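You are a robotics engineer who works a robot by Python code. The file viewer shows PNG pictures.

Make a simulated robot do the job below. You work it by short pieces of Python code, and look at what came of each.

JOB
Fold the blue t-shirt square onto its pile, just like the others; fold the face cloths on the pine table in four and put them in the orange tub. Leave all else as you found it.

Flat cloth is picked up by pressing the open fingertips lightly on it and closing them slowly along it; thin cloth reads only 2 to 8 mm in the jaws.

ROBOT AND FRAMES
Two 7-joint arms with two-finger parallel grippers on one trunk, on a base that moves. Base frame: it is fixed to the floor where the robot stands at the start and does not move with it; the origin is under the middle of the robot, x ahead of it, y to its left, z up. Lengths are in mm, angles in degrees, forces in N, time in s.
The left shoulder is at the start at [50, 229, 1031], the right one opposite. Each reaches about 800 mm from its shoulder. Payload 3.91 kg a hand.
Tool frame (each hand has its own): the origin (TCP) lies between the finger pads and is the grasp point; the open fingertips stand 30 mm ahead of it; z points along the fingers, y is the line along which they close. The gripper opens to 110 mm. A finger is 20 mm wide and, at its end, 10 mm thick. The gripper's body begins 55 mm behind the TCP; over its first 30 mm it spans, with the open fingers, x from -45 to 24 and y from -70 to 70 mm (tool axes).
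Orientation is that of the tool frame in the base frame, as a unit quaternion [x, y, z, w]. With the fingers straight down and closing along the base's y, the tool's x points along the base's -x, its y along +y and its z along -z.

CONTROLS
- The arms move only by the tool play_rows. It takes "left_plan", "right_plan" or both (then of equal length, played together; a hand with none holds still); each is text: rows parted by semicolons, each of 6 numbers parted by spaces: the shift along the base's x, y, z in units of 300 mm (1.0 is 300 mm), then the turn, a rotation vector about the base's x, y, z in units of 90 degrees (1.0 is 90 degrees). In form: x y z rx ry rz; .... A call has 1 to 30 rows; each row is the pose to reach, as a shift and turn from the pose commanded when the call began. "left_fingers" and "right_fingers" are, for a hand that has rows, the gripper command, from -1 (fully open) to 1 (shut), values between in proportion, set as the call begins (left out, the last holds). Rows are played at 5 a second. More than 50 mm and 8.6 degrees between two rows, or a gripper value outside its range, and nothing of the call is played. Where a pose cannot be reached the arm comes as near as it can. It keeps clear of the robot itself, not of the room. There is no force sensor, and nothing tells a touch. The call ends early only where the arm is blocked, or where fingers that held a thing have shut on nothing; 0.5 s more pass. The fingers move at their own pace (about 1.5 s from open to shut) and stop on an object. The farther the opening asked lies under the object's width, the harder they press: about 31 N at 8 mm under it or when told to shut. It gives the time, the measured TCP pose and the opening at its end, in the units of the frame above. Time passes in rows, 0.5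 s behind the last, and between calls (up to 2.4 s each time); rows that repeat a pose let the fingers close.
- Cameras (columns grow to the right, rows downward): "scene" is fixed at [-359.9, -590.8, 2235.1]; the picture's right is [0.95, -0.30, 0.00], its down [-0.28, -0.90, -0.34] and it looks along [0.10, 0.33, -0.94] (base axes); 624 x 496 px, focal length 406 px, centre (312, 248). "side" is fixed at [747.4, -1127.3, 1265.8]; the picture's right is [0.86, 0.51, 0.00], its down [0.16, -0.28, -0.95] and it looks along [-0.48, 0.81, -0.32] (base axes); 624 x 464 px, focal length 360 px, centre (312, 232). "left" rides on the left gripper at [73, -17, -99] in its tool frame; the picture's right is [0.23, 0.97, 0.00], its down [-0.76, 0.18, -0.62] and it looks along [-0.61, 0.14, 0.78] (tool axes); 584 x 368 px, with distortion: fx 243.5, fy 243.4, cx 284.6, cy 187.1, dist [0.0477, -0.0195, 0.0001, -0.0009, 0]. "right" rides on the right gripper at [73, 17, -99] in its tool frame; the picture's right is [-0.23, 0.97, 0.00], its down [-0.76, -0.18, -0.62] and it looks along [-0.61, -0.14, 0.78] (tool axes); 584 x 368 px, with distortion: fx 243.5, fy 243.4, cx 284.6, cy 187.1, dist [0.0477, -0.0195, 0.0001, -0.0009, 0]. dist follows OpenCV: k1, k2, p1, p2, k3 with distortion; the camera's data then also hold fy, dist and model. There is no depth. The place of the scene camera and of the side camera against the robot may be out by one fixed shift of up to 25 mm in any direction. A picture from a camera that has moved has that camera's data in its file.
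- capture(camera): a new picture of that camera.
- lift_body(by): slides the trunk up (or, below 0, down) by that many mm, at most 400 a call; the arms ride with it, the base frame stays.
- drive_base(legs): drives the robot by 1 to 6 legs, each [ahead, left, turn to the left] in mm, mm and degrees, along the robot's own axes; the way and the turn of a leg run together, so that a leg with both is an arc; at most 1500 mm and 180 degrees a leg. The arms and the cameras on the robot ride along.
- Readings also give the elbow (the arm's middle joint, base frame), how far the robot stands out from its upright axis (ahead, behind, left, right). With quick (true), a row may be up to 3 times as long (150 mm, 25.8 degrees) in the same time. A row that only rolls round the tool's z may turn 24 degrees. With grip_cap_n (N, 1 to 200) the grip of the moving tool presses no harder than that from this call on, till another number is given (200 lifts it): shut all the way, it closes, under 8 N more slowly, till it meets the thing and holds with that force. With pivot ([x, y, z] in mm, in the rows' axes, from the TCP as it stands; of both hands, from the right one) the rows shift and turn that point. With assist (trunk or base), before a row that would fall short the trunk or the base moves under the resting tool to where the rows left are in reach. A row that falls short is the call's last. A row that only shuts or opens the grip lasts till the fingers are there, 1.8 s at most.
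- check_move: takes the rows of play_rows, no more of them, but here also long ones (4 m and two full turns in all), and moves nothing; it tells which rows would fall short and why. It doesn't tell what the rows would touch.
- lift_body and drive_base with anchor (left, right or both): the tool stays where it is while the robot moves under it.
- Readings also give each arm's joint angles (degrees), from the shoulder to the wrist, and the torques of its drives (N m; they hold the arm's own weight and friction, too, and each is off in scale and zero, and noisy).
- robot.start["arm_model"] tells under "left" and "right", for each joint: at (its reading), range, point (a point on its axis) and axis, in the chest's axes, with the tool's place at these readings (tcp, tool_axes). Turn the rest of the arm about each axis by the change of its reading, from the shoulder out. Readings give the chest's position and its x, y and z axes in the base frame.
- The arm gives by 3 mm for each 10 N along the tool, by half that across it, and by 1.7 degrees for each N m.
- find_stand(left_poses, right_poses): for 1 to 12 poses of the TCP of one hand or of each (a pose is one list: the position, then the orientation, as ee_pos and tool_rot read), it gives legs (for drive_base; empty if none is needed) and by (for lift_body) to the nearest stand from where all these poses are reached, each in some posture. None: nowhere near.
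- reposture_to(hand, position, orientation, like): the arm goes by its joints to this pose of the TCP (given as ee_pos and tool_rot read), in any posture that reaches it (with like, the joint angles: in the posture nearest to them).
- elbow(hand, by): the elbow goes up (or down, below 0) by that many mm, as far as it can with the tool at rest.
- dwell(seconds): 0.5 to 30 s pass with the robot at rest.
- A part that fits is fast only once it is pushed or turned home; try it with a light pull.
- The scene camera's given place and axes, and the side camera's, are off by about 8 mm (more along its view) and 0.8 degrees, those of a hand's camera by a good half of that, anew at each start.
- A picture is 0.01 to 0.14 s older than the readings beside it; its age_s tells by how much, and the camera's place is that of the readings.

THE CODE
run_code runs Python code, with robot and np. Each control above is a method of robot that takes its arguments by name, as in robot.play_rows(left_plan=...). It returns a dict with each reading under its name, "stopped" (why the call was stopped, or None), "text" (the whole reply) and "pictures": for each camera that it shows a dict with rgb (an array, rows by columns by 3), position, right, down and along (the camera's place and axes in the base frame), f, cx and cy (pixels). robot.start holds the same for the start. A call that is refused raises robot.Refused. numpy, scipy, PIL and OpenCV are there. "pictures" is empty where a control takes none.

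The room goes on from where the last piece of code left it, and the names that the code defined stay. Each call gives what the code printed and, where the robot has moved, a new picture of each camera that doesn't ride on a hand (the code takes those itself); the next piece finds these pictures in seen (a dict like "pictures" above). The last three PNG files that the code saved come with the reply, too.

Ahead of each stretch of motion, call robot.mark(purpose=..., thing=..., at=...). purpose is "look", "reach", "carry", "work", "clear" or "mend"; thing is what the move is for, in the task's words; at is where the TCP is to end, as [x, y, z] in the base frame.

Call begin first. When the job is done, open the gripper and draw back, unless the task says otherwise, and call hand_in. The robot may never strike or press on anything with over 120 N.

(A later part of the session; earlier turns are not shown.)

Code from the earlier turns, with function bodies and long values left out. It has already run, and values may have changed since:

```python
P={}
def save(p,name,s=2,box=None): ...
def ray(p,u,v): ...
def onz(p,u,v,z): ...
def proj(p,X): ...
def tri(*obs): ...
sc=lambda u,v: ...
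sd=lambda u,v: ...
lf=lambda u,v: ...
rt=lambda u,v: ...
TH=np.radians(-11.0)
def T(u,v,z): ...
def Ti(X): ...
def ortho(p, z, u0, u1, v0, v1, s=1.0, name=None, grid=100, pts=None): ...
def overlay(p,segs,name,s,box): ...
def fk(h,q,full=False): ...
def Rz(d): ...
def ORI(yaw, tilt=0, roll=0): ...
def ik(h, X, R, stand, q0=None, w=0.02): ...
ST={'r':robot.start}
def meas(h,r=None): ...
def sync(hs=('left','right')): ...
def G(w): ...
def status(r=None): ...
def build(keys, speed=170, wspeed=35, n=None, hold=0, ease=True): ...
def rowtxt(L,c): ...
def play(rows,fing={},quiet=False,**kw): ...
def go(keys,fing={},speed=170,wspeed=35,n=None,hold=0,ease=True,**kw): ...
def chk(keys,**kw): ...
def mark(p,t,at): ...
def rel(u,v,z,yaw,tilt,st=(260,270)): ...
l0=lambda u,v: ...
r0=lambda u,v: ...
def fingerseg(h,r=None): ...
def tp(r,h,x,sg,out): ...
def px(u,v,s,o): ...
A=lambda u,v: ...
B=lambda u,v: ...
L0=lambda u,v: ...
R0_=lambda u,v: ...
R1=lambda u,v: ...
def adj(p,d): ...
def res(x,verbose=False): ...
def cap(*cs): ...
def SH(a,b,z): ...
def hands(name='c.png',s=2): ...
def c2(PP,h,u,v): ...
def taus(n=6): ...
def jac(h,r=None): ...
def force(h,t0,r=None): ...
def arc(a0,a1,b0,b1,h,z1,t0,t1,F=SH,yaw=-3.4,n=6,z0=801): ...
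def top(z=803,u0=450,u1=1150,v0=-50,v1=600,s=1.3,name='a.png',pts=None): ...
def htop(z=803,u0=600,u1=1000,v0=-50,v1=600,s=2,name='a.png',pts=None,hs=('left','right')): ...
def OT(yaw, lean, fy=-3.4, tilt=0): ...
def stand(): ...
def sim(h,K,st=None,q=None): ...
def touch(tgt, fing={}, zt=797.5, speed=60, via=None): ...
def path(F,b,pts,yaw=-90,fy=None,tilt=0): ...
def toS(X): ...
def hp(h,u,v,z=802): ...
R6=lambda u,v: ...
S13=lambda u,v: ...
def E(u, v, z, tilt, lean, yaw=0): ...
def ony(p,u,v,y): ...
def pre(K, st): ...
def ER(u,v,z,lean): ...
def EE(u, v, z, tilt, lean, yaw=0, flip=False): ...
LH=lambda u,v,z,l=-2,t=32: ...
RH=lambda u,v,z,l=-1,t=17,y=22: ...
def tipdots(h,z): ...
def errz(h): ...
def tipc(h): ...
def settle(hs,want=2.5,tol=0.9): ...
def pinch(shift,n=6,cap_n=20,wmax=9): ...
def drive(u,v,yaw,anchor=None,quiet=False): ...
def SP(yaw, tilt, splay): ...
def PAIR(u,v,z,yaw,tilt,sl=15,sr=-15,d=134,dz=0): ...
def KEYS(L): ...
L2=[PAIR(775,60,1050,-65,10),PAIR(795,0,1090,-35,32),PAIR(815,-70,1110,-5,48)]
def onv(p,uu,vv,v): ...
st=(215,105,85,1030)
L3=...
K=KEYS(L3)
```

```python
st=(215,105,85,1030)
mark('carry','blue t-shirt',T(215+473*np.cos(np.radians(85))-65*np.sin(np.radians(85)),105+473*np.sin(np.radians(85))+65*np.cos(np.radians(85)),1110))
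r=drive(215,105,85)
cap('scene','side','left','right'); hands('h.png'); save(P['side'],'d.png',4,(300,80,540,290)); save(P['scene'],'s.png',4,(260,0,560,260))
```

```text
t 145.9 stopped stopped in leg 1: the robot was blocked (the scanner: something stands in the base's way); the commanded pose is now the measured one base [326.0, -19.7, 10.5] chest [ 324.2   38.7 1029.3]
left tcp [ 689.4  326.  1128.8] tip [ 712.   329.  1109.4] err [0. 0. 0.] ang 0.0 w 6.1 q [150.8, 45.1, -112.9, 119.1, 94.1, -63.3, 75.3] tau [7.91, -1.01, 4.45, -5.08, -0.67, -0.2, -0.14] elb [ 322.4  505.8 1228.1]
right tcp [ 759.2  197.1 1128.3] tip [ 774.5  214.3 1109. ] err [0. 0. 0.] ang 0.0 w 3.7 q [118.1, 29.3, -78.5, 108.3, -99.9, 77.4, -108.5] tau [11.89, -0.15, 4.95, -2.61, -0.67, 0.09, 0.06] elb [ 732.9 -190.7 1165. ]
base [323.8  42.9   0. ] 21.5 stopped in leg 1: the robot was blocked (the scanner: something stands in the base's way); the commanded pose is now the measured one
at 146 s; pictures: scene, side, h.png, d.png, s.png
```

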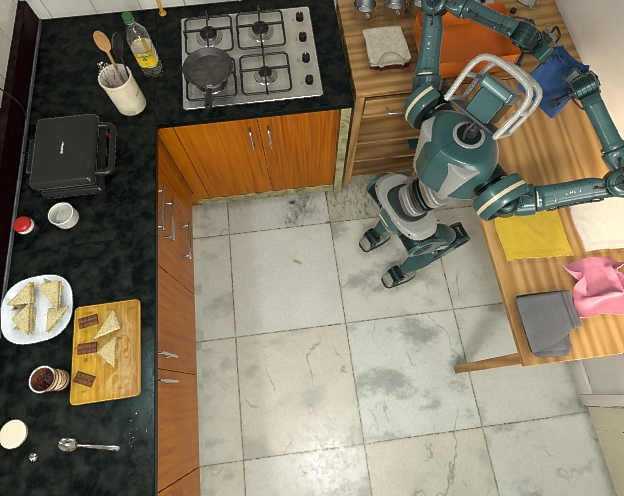

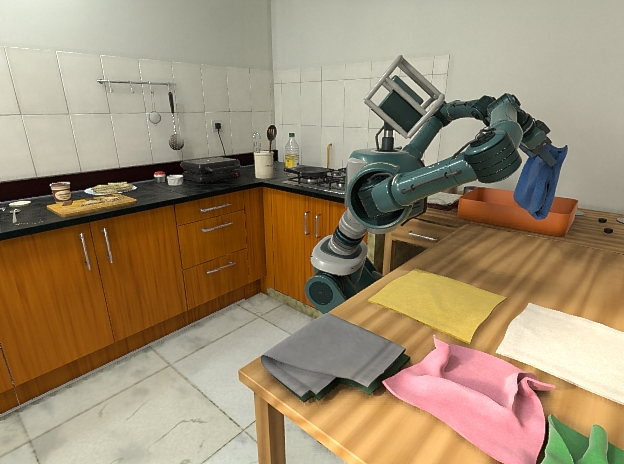

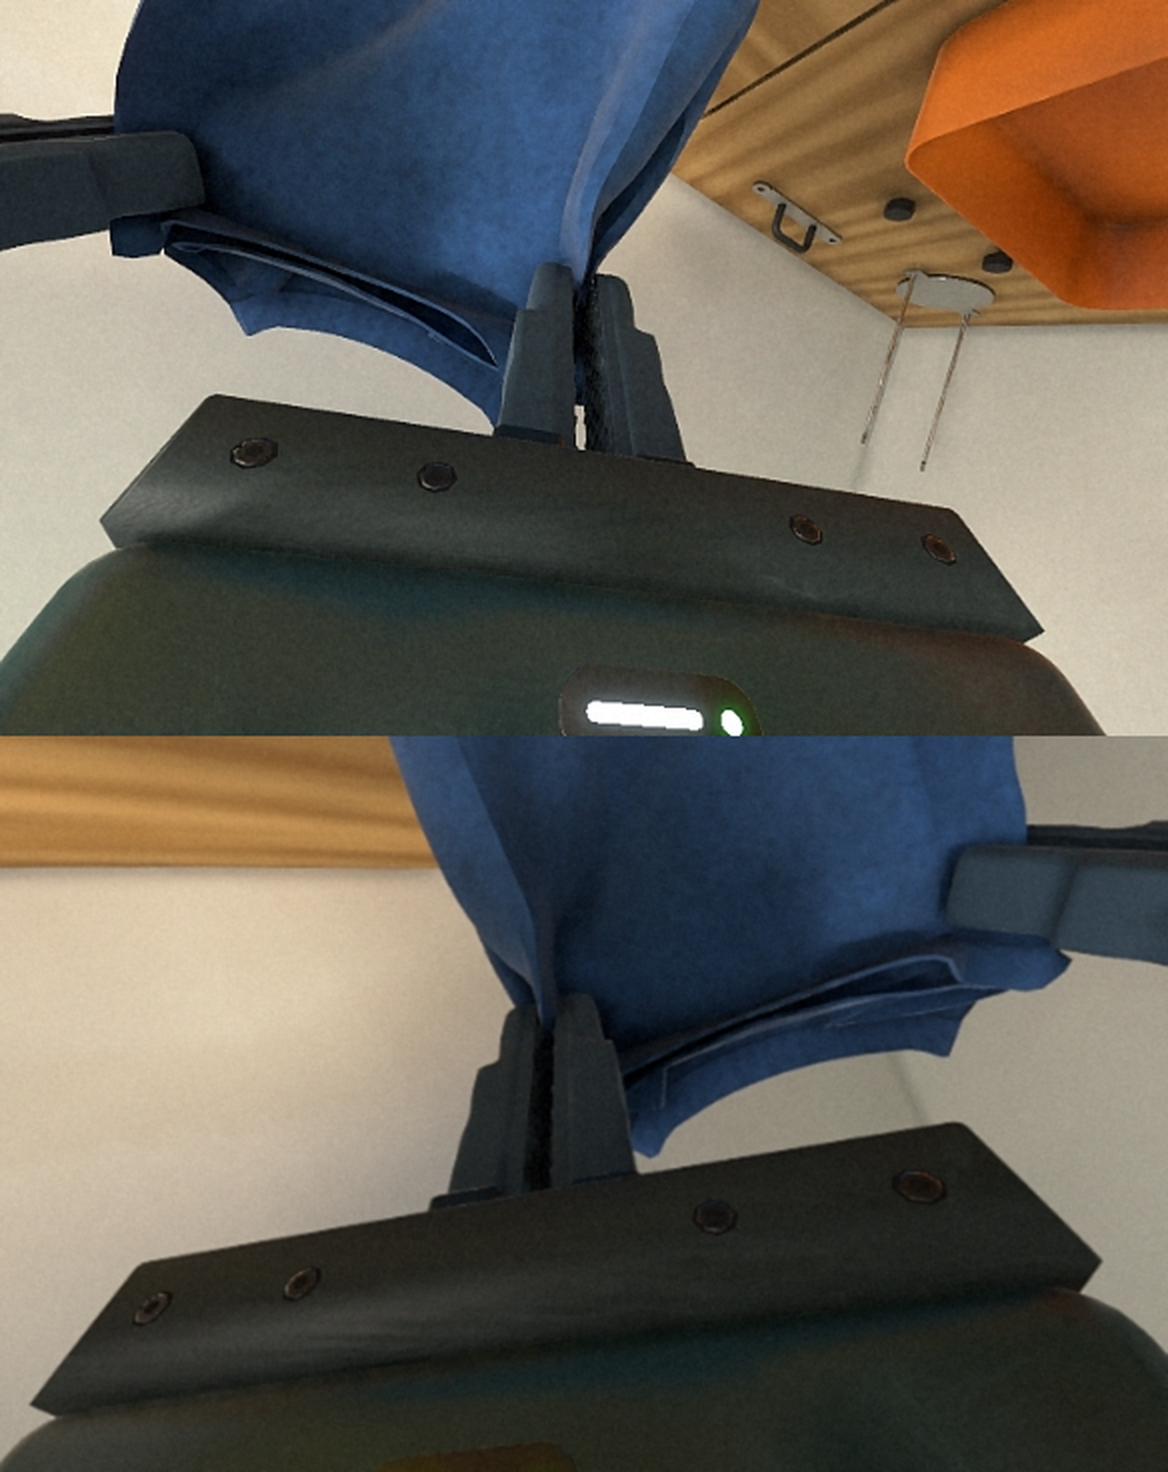

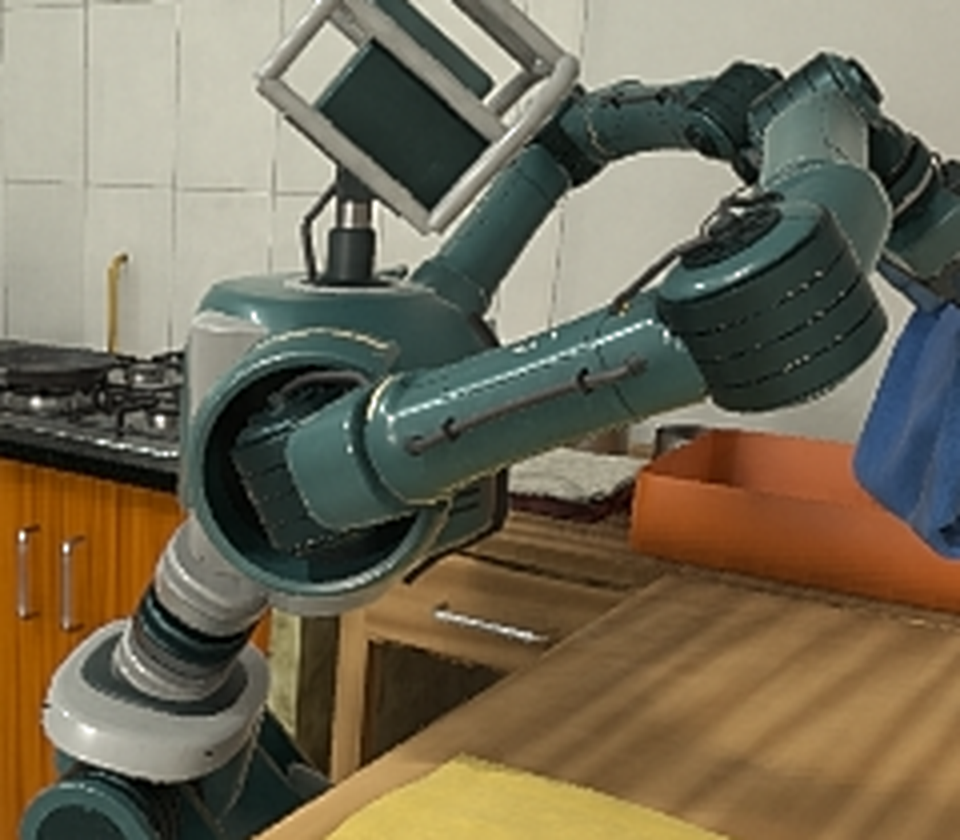

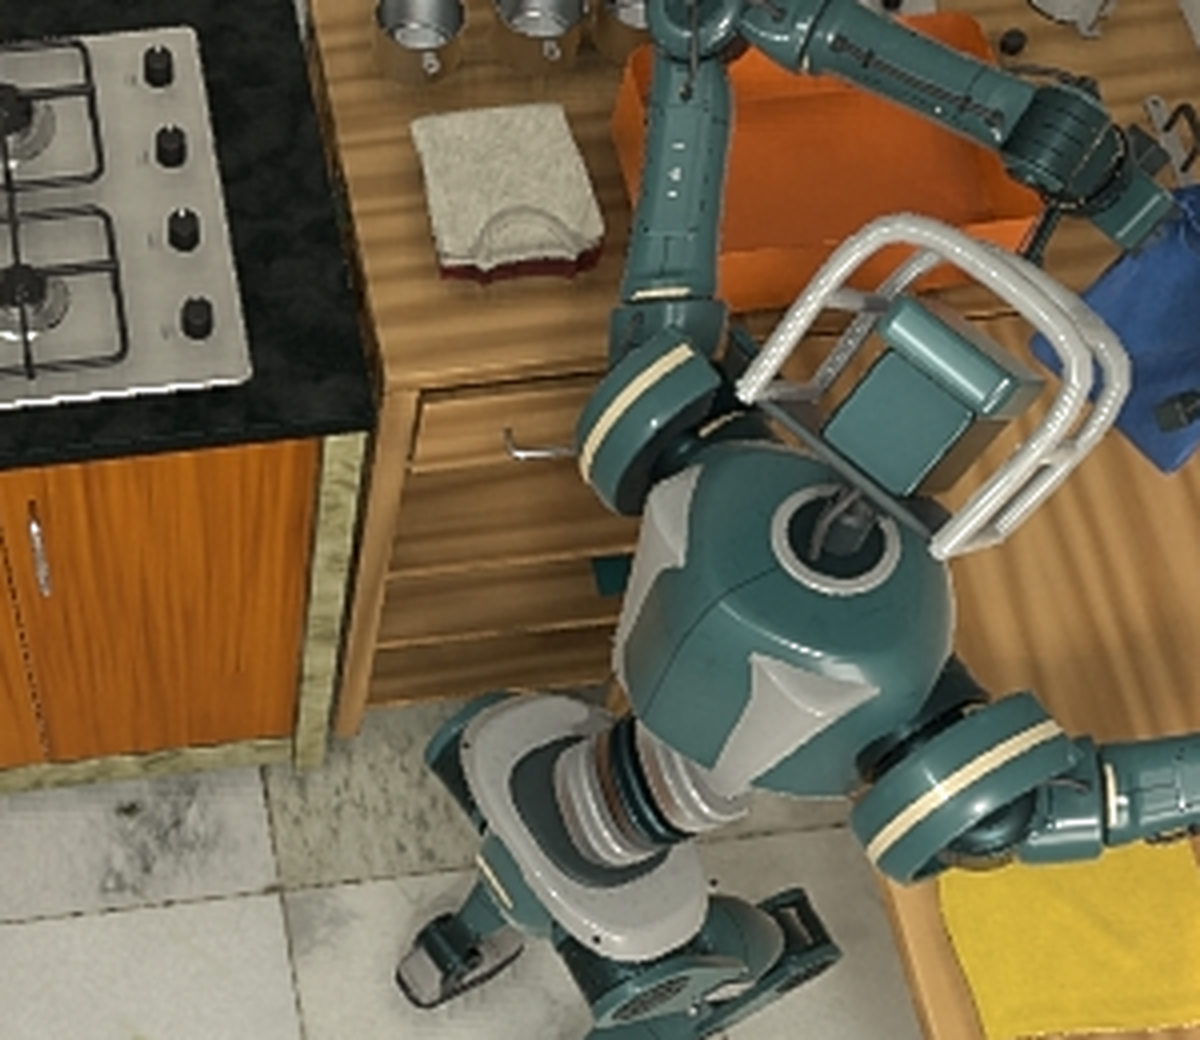

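```python
def drives(W,anchor=None):
    r=ST['r'];hd=np.radians(r['robot x, y, heading'][2]);b=np.array(r['robot x, y, heading'][:2]+[0.]);legs=[]
    for u,v,yaw in W:
        dth=np.radians(yaw)+TH-hd;d=T(u,v,0)-b
        l=Rz(-np.degrees(hd+dth/2))@d/np.sinc(dth/2/np.pi)
        legs.append([float(l[0]),float(l[1]),float(np.degrees(dth))]);hd+=dth;b=T(u,v,0)
    kw={'anchor':anchor} if anchor else {}
    r=robot.drive_base(legs=legs,**kw);ST['r']=r;sync();status()
    print('base',Ti(r['robot x, y, heading'][:2]+[0]),r['robot x, y, heading'][2]+11,r['stopped'])
drives([(262,50,36),(228,100,86)])
cap('scene','side','left','right'); hands('h.png'); save(P['side'],'d.png',4,(300,80,540,290)); save(P['scene'],'s.png',4,(260,0,560,260))
```

```text
t 149.8 stopped None base [241.9, 51.2, 75.8] chest [ 229.    96.6 1029.3]
left tcp [ 123.9  548.9 1128.6] tip [ 130.8  570.7 1109.2] err [0. 0. 0.] ang 0.0 w 5.4 q [150.8, 45.0, -112.9, 119.1, 94.1, -63.4, 75.4] tau [8.24, -1.78, 4.37, -5.33, -0.71, -0.28, -0.12] elb [-195.5  293.2 1228. ]
right tcp [ 270.4  557.3 1128.6] tip [ 261.4  578.4 1109.3] err [0. 0. 0.] ang 0.0 w 3.4 q [118.1, 29.4, -78.5, 108.3, -100.0, 77.4, -108.5] tau [11.14, 0.01, 5.36, -1.88, -0.62, -0.03, 0.06] elb [ 610.   368.1 1165. ]
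base [227.7  96.4   0. ] 86.8 None
at 150 s; pictures: scene, side, h.png, d.png, s.png
```

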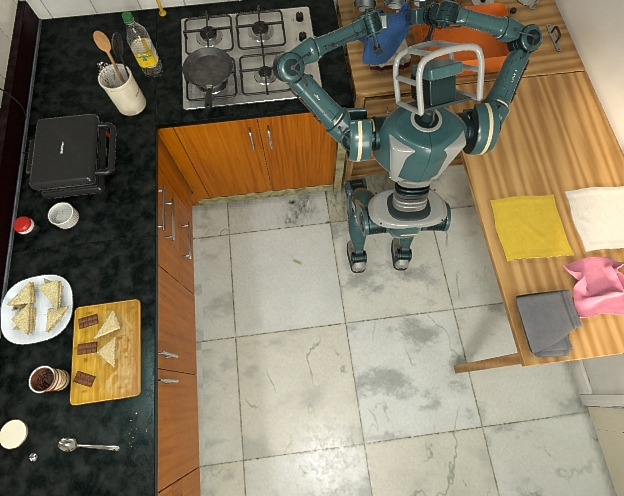

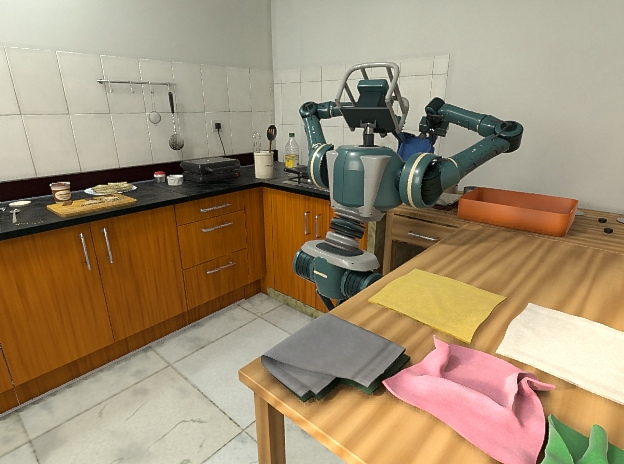

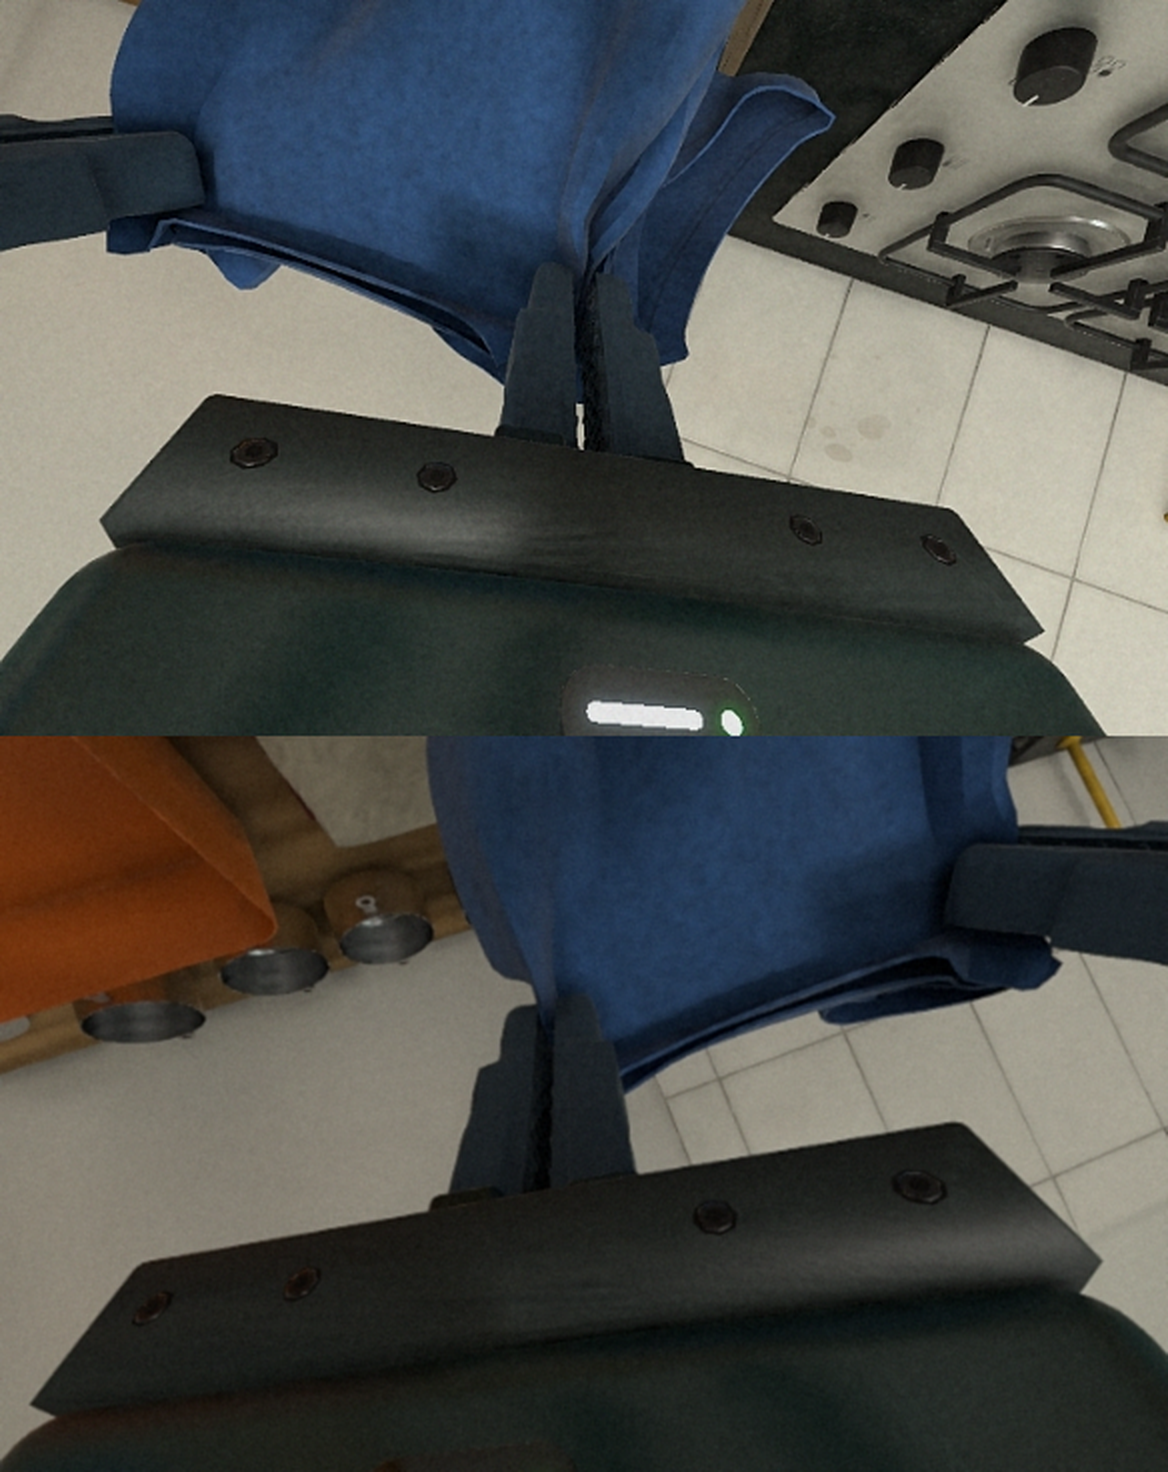

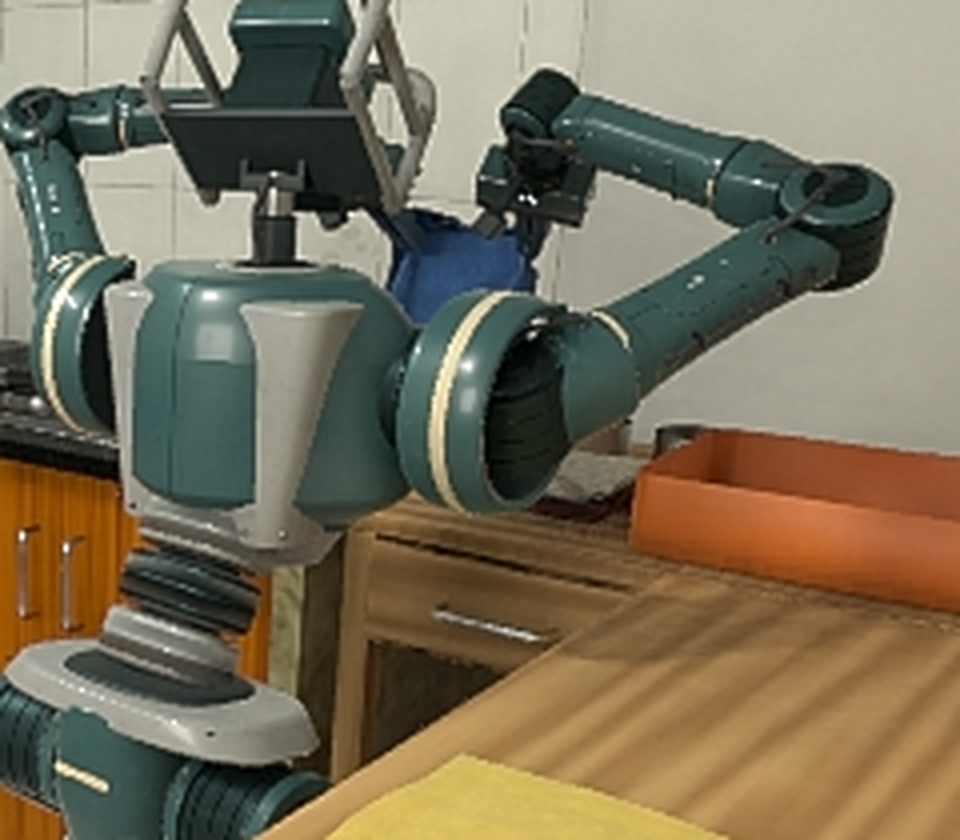

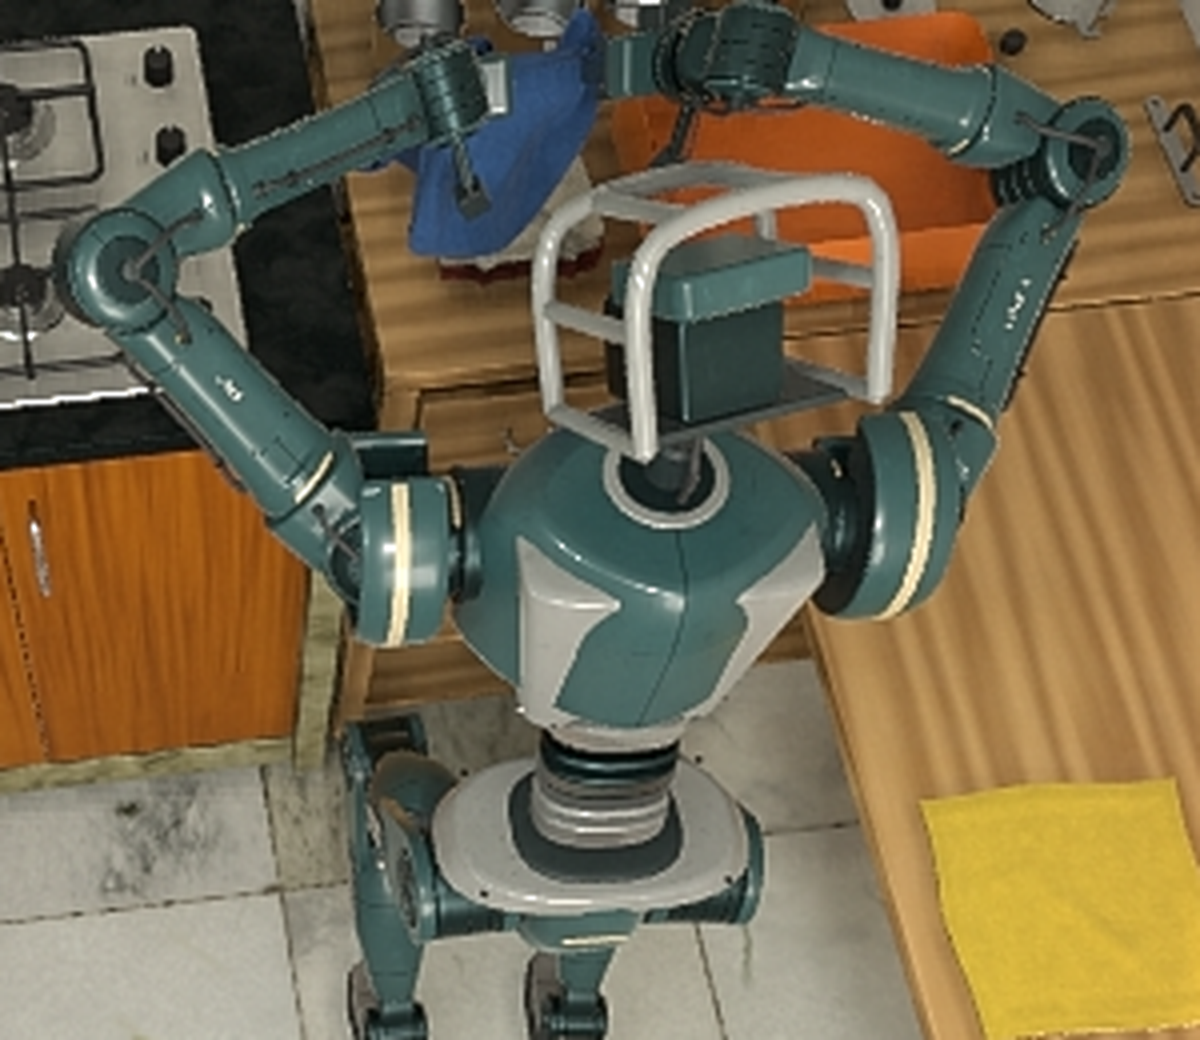

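```python
cap('scene','side','left','right'); hands('h.png'); save(P['side'],'d.png',9,(380,110,470,210)); save(P['scene'],'s.png',9,(330,0,450,90))
r=robot.capture(camera='left');print(r['left_grip_width'] if 'left_grip_width' in r else r['text'])
```

```text
taken
at 152 s; pictures: h.png, d.png, s.png
```

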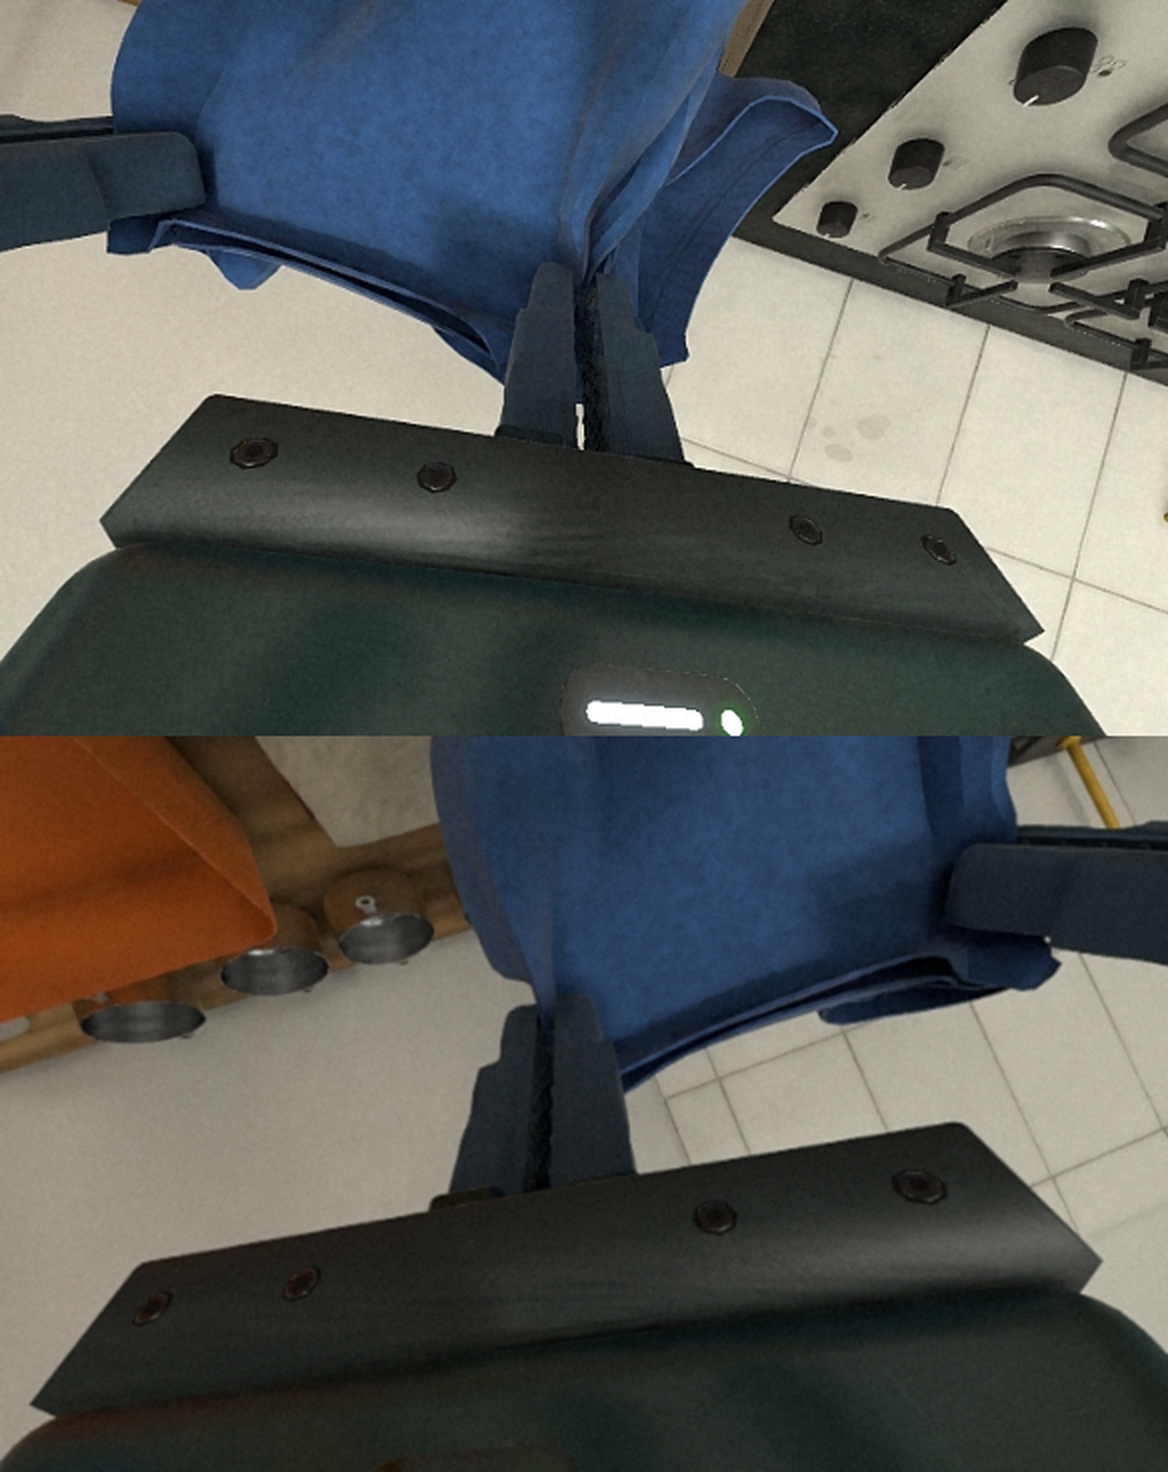

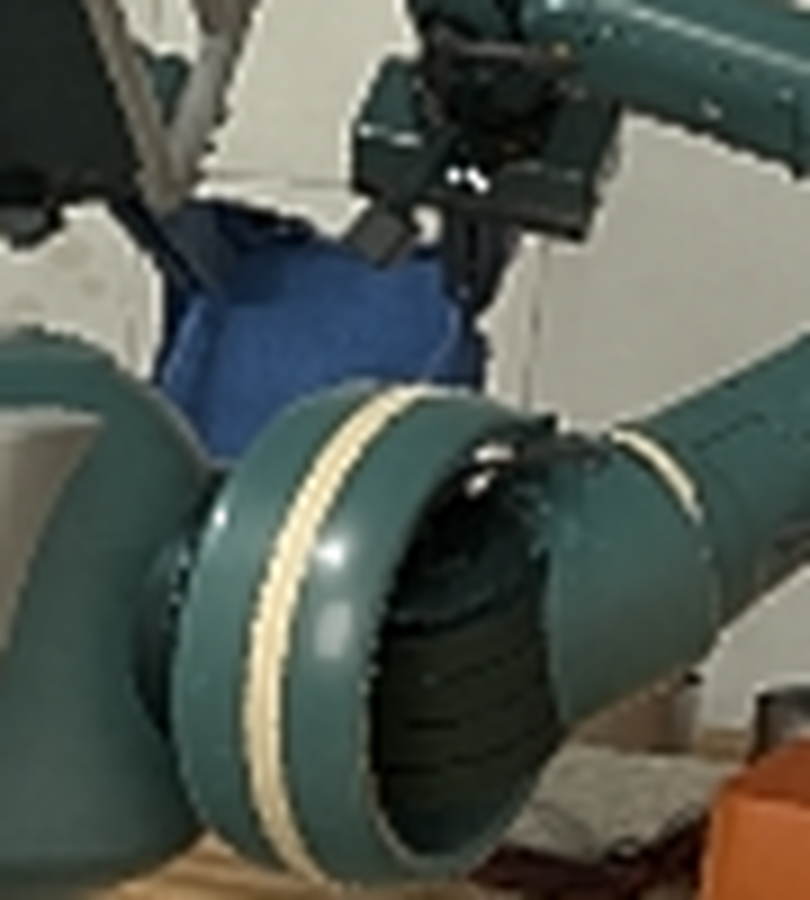

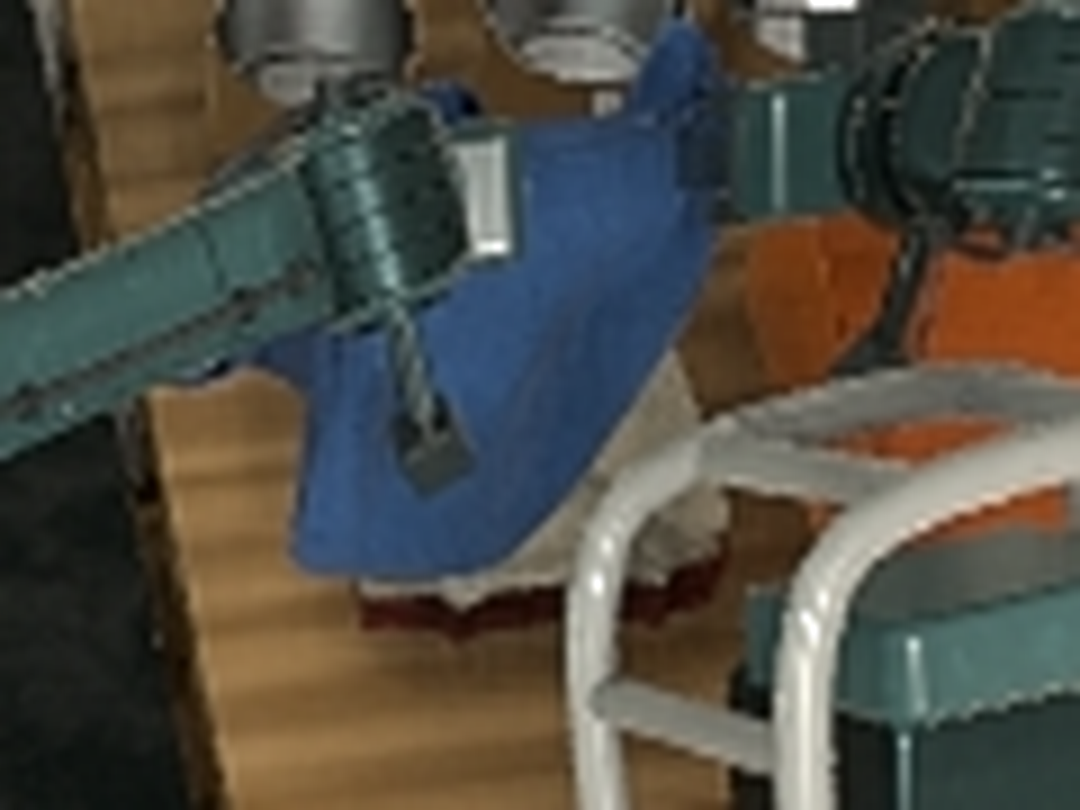

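```python
import os
print(sorted(os.listdir('.')))
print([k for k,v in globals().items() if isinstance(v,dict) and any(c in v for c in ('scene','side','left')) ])
S=lambda x,y:(P['scene'],*px(x,y,9,(330,0)))
for a,b in [((835,130),(165,380)),((835,130),(200,380)),((688,355),(200,195)),((688,355),(300,110))]:
    X,e=tri(c2(P,'left',*a),S(*b));print(a,b,Ti(X),e)
for a,b in [((245,288),(600,1090)),((470,350),(825,1020))]:
    X,e=tri(c2(P,'left',*a),c2(P,'right',*b));print(a,b,Ti(X),e)
def onvv(o,v):
    return onv(*o,v)
for q in [(295,560),(480,575),(680,25),(450,90),(165,380),(200,195)]:
    print(q,[onvv(S(*q),v) for v in (560,600,640)])
g=lambda a:(255*(np.asarray(a)/255.)**0.6).clip(0,255)
save(g(P['left']['rgb']),'a.png',5,(230,0,450,220));save(g(P['right']['rgb']),'b.png',3.5,(200,0,584,200));save(g(P['left']['rgb']),'c.png',4,(30,30,310,220))
```

```text
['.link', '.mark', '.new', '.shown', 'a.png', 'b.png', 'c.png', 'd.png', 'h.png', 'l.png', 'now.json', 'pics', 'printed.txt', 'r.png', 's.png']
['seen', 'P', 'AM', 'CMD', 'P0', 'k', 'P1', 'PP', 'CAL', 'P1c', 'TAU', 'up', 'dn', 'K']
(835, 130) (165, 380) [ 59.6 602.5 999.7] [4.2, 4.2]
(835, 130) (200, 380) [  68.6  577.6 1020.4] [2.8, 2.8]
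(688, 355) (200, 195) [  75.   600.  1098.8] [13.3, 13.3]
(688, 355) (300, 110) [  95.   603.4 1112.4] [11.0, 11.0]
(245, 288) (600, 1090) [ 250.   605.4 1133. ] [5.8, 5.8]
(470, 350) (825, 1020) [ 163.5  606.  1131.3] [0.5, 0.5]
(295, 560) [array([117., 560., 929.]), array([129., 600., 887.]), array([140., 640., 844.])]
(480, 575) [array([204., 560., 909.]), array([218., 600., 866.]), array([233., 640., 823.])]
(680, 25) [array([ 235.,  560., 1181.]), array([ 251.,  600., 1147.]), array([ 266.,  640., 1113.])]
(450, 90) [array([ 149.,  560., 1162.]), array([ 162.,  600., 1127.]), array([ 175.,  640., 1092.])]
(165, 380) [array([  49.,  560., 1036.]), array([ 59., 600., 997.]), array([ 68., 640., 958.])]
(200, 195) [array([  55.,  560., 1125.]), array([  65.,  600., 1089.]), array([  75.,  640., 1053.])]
at 152 s; pictures: a.png, b.png, c.png
```

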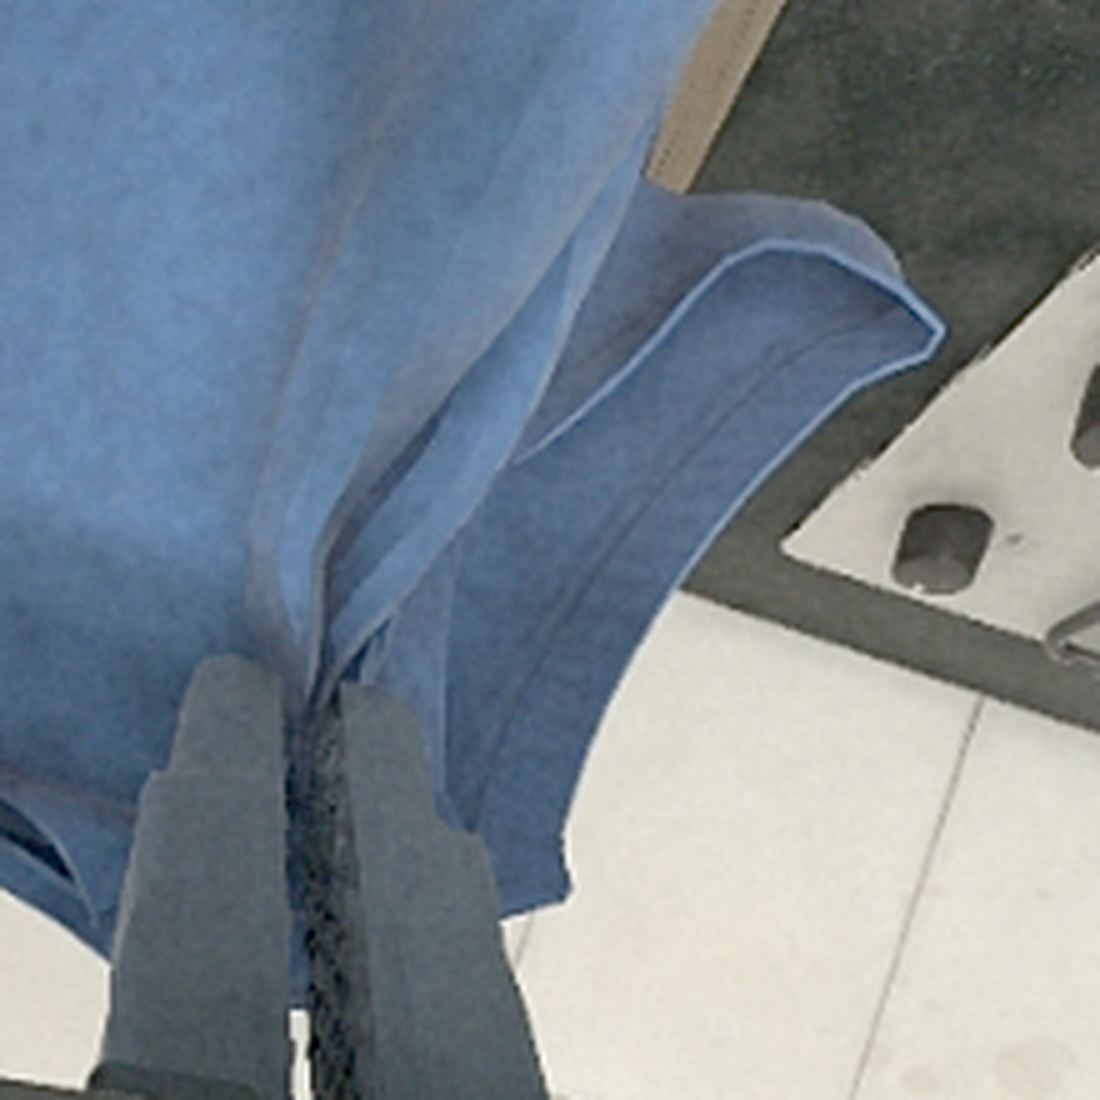

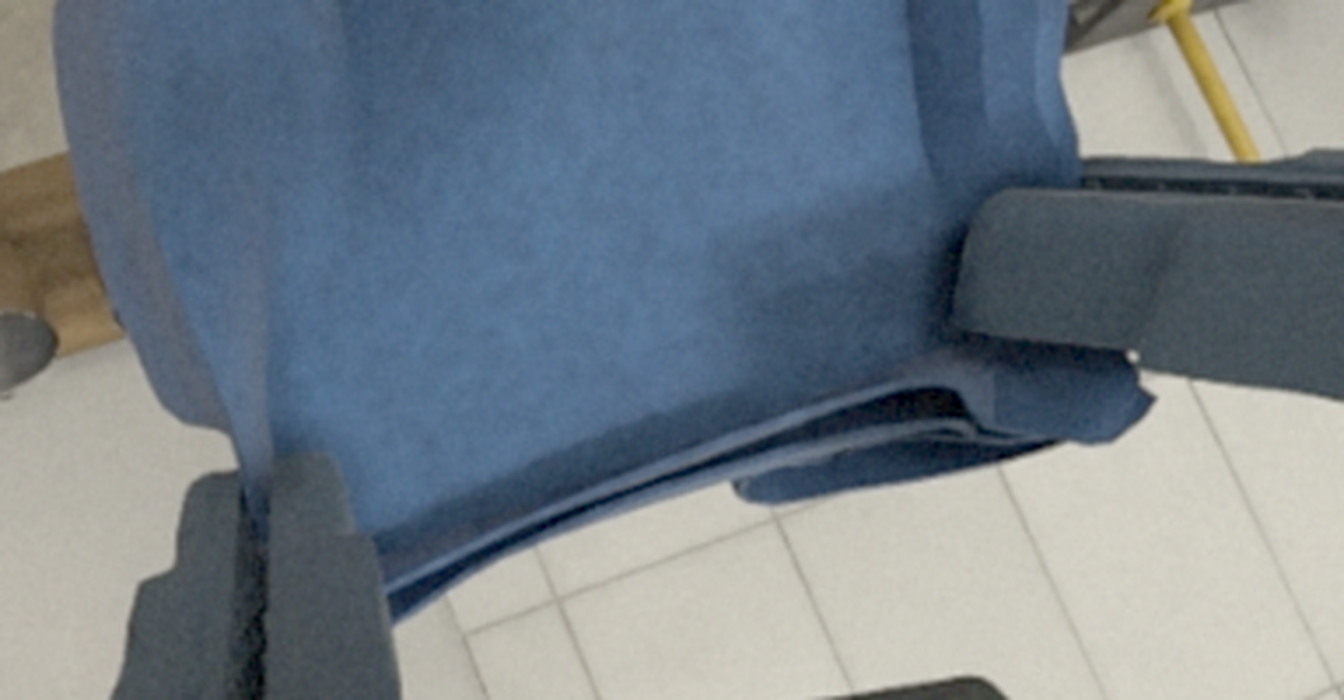

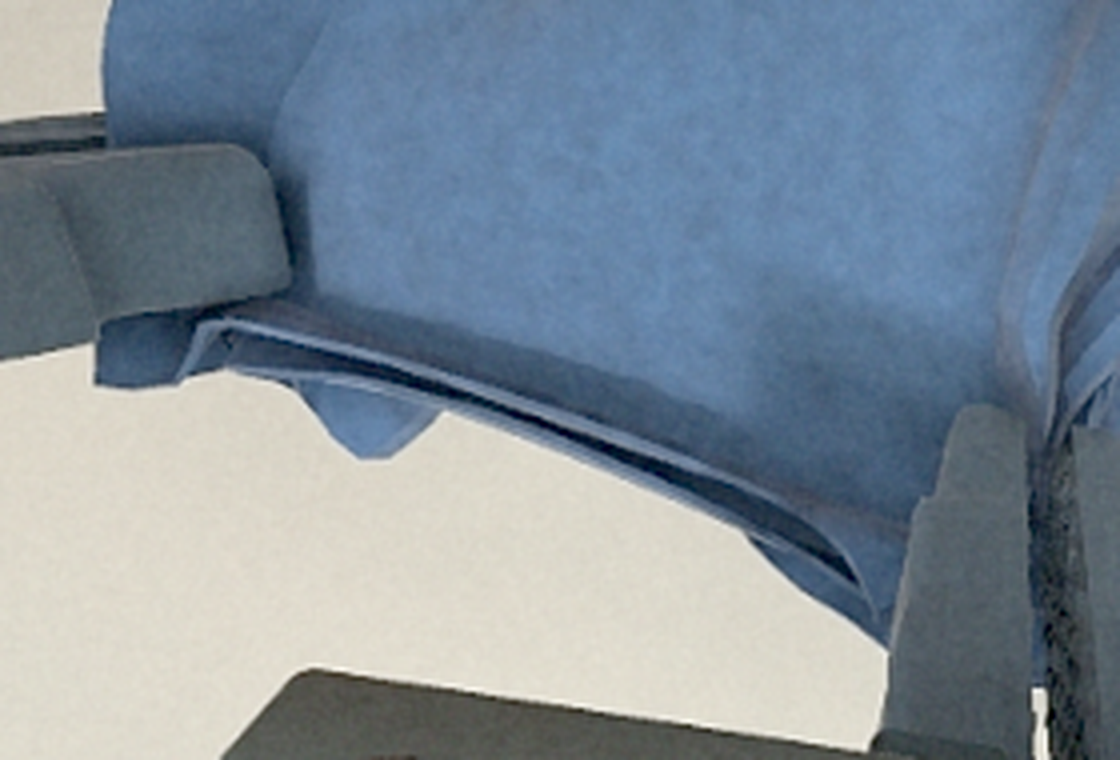

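```python
mark('mend','blue t-shirt',T(563,200,1170))
r=robot.lift_body(by=60);ST['r']=r;sync()
drives([(195,75,42),(90,135,-3)])
cap('scene','side','left','right'); hands('h.png'); save(P['side'],'d.png',5,(380,90,580,290)); save(P['scene'],'s.png',5,(380,20,600,240))
```

```text
t 157.9 stopped None base [115.4, 114.3, -14.0] chest [  91.1  134.1 1088.8]
left tcp [ 542.8  243.2 1188.3] tip [ 564.7  236.7 1168.9] err [0. 0. 0.] ang 0.0 w 4.8 q [150.8, 44.9, -112.9, 119.0, 94.1, -63.5, 75.6] tau [7.98, -1.22, 4.59, -4.96, -0.69, -0.03, -0.25] elb [ 283.4  559.4 1288.1]
right tcp [ 552.5   97.9 1188.2] tip [ 573.4  107.2 1168.9] err [0. 0. 0.] ang 0.0 w 3.4 q [118.0, 29.3, -78.4, 108.2, -100.0, 77.4, -108.7] tau [11.97, -0.75, 5.12, -2.56, -0.58, 0.06, 0.13] elb [ 367.3 -244.6 1224. ]
base [ 91.5 134.2   0. ] -3.0 None
at 158 s; pictures: scene, side, h.png, d.png, s.png
```

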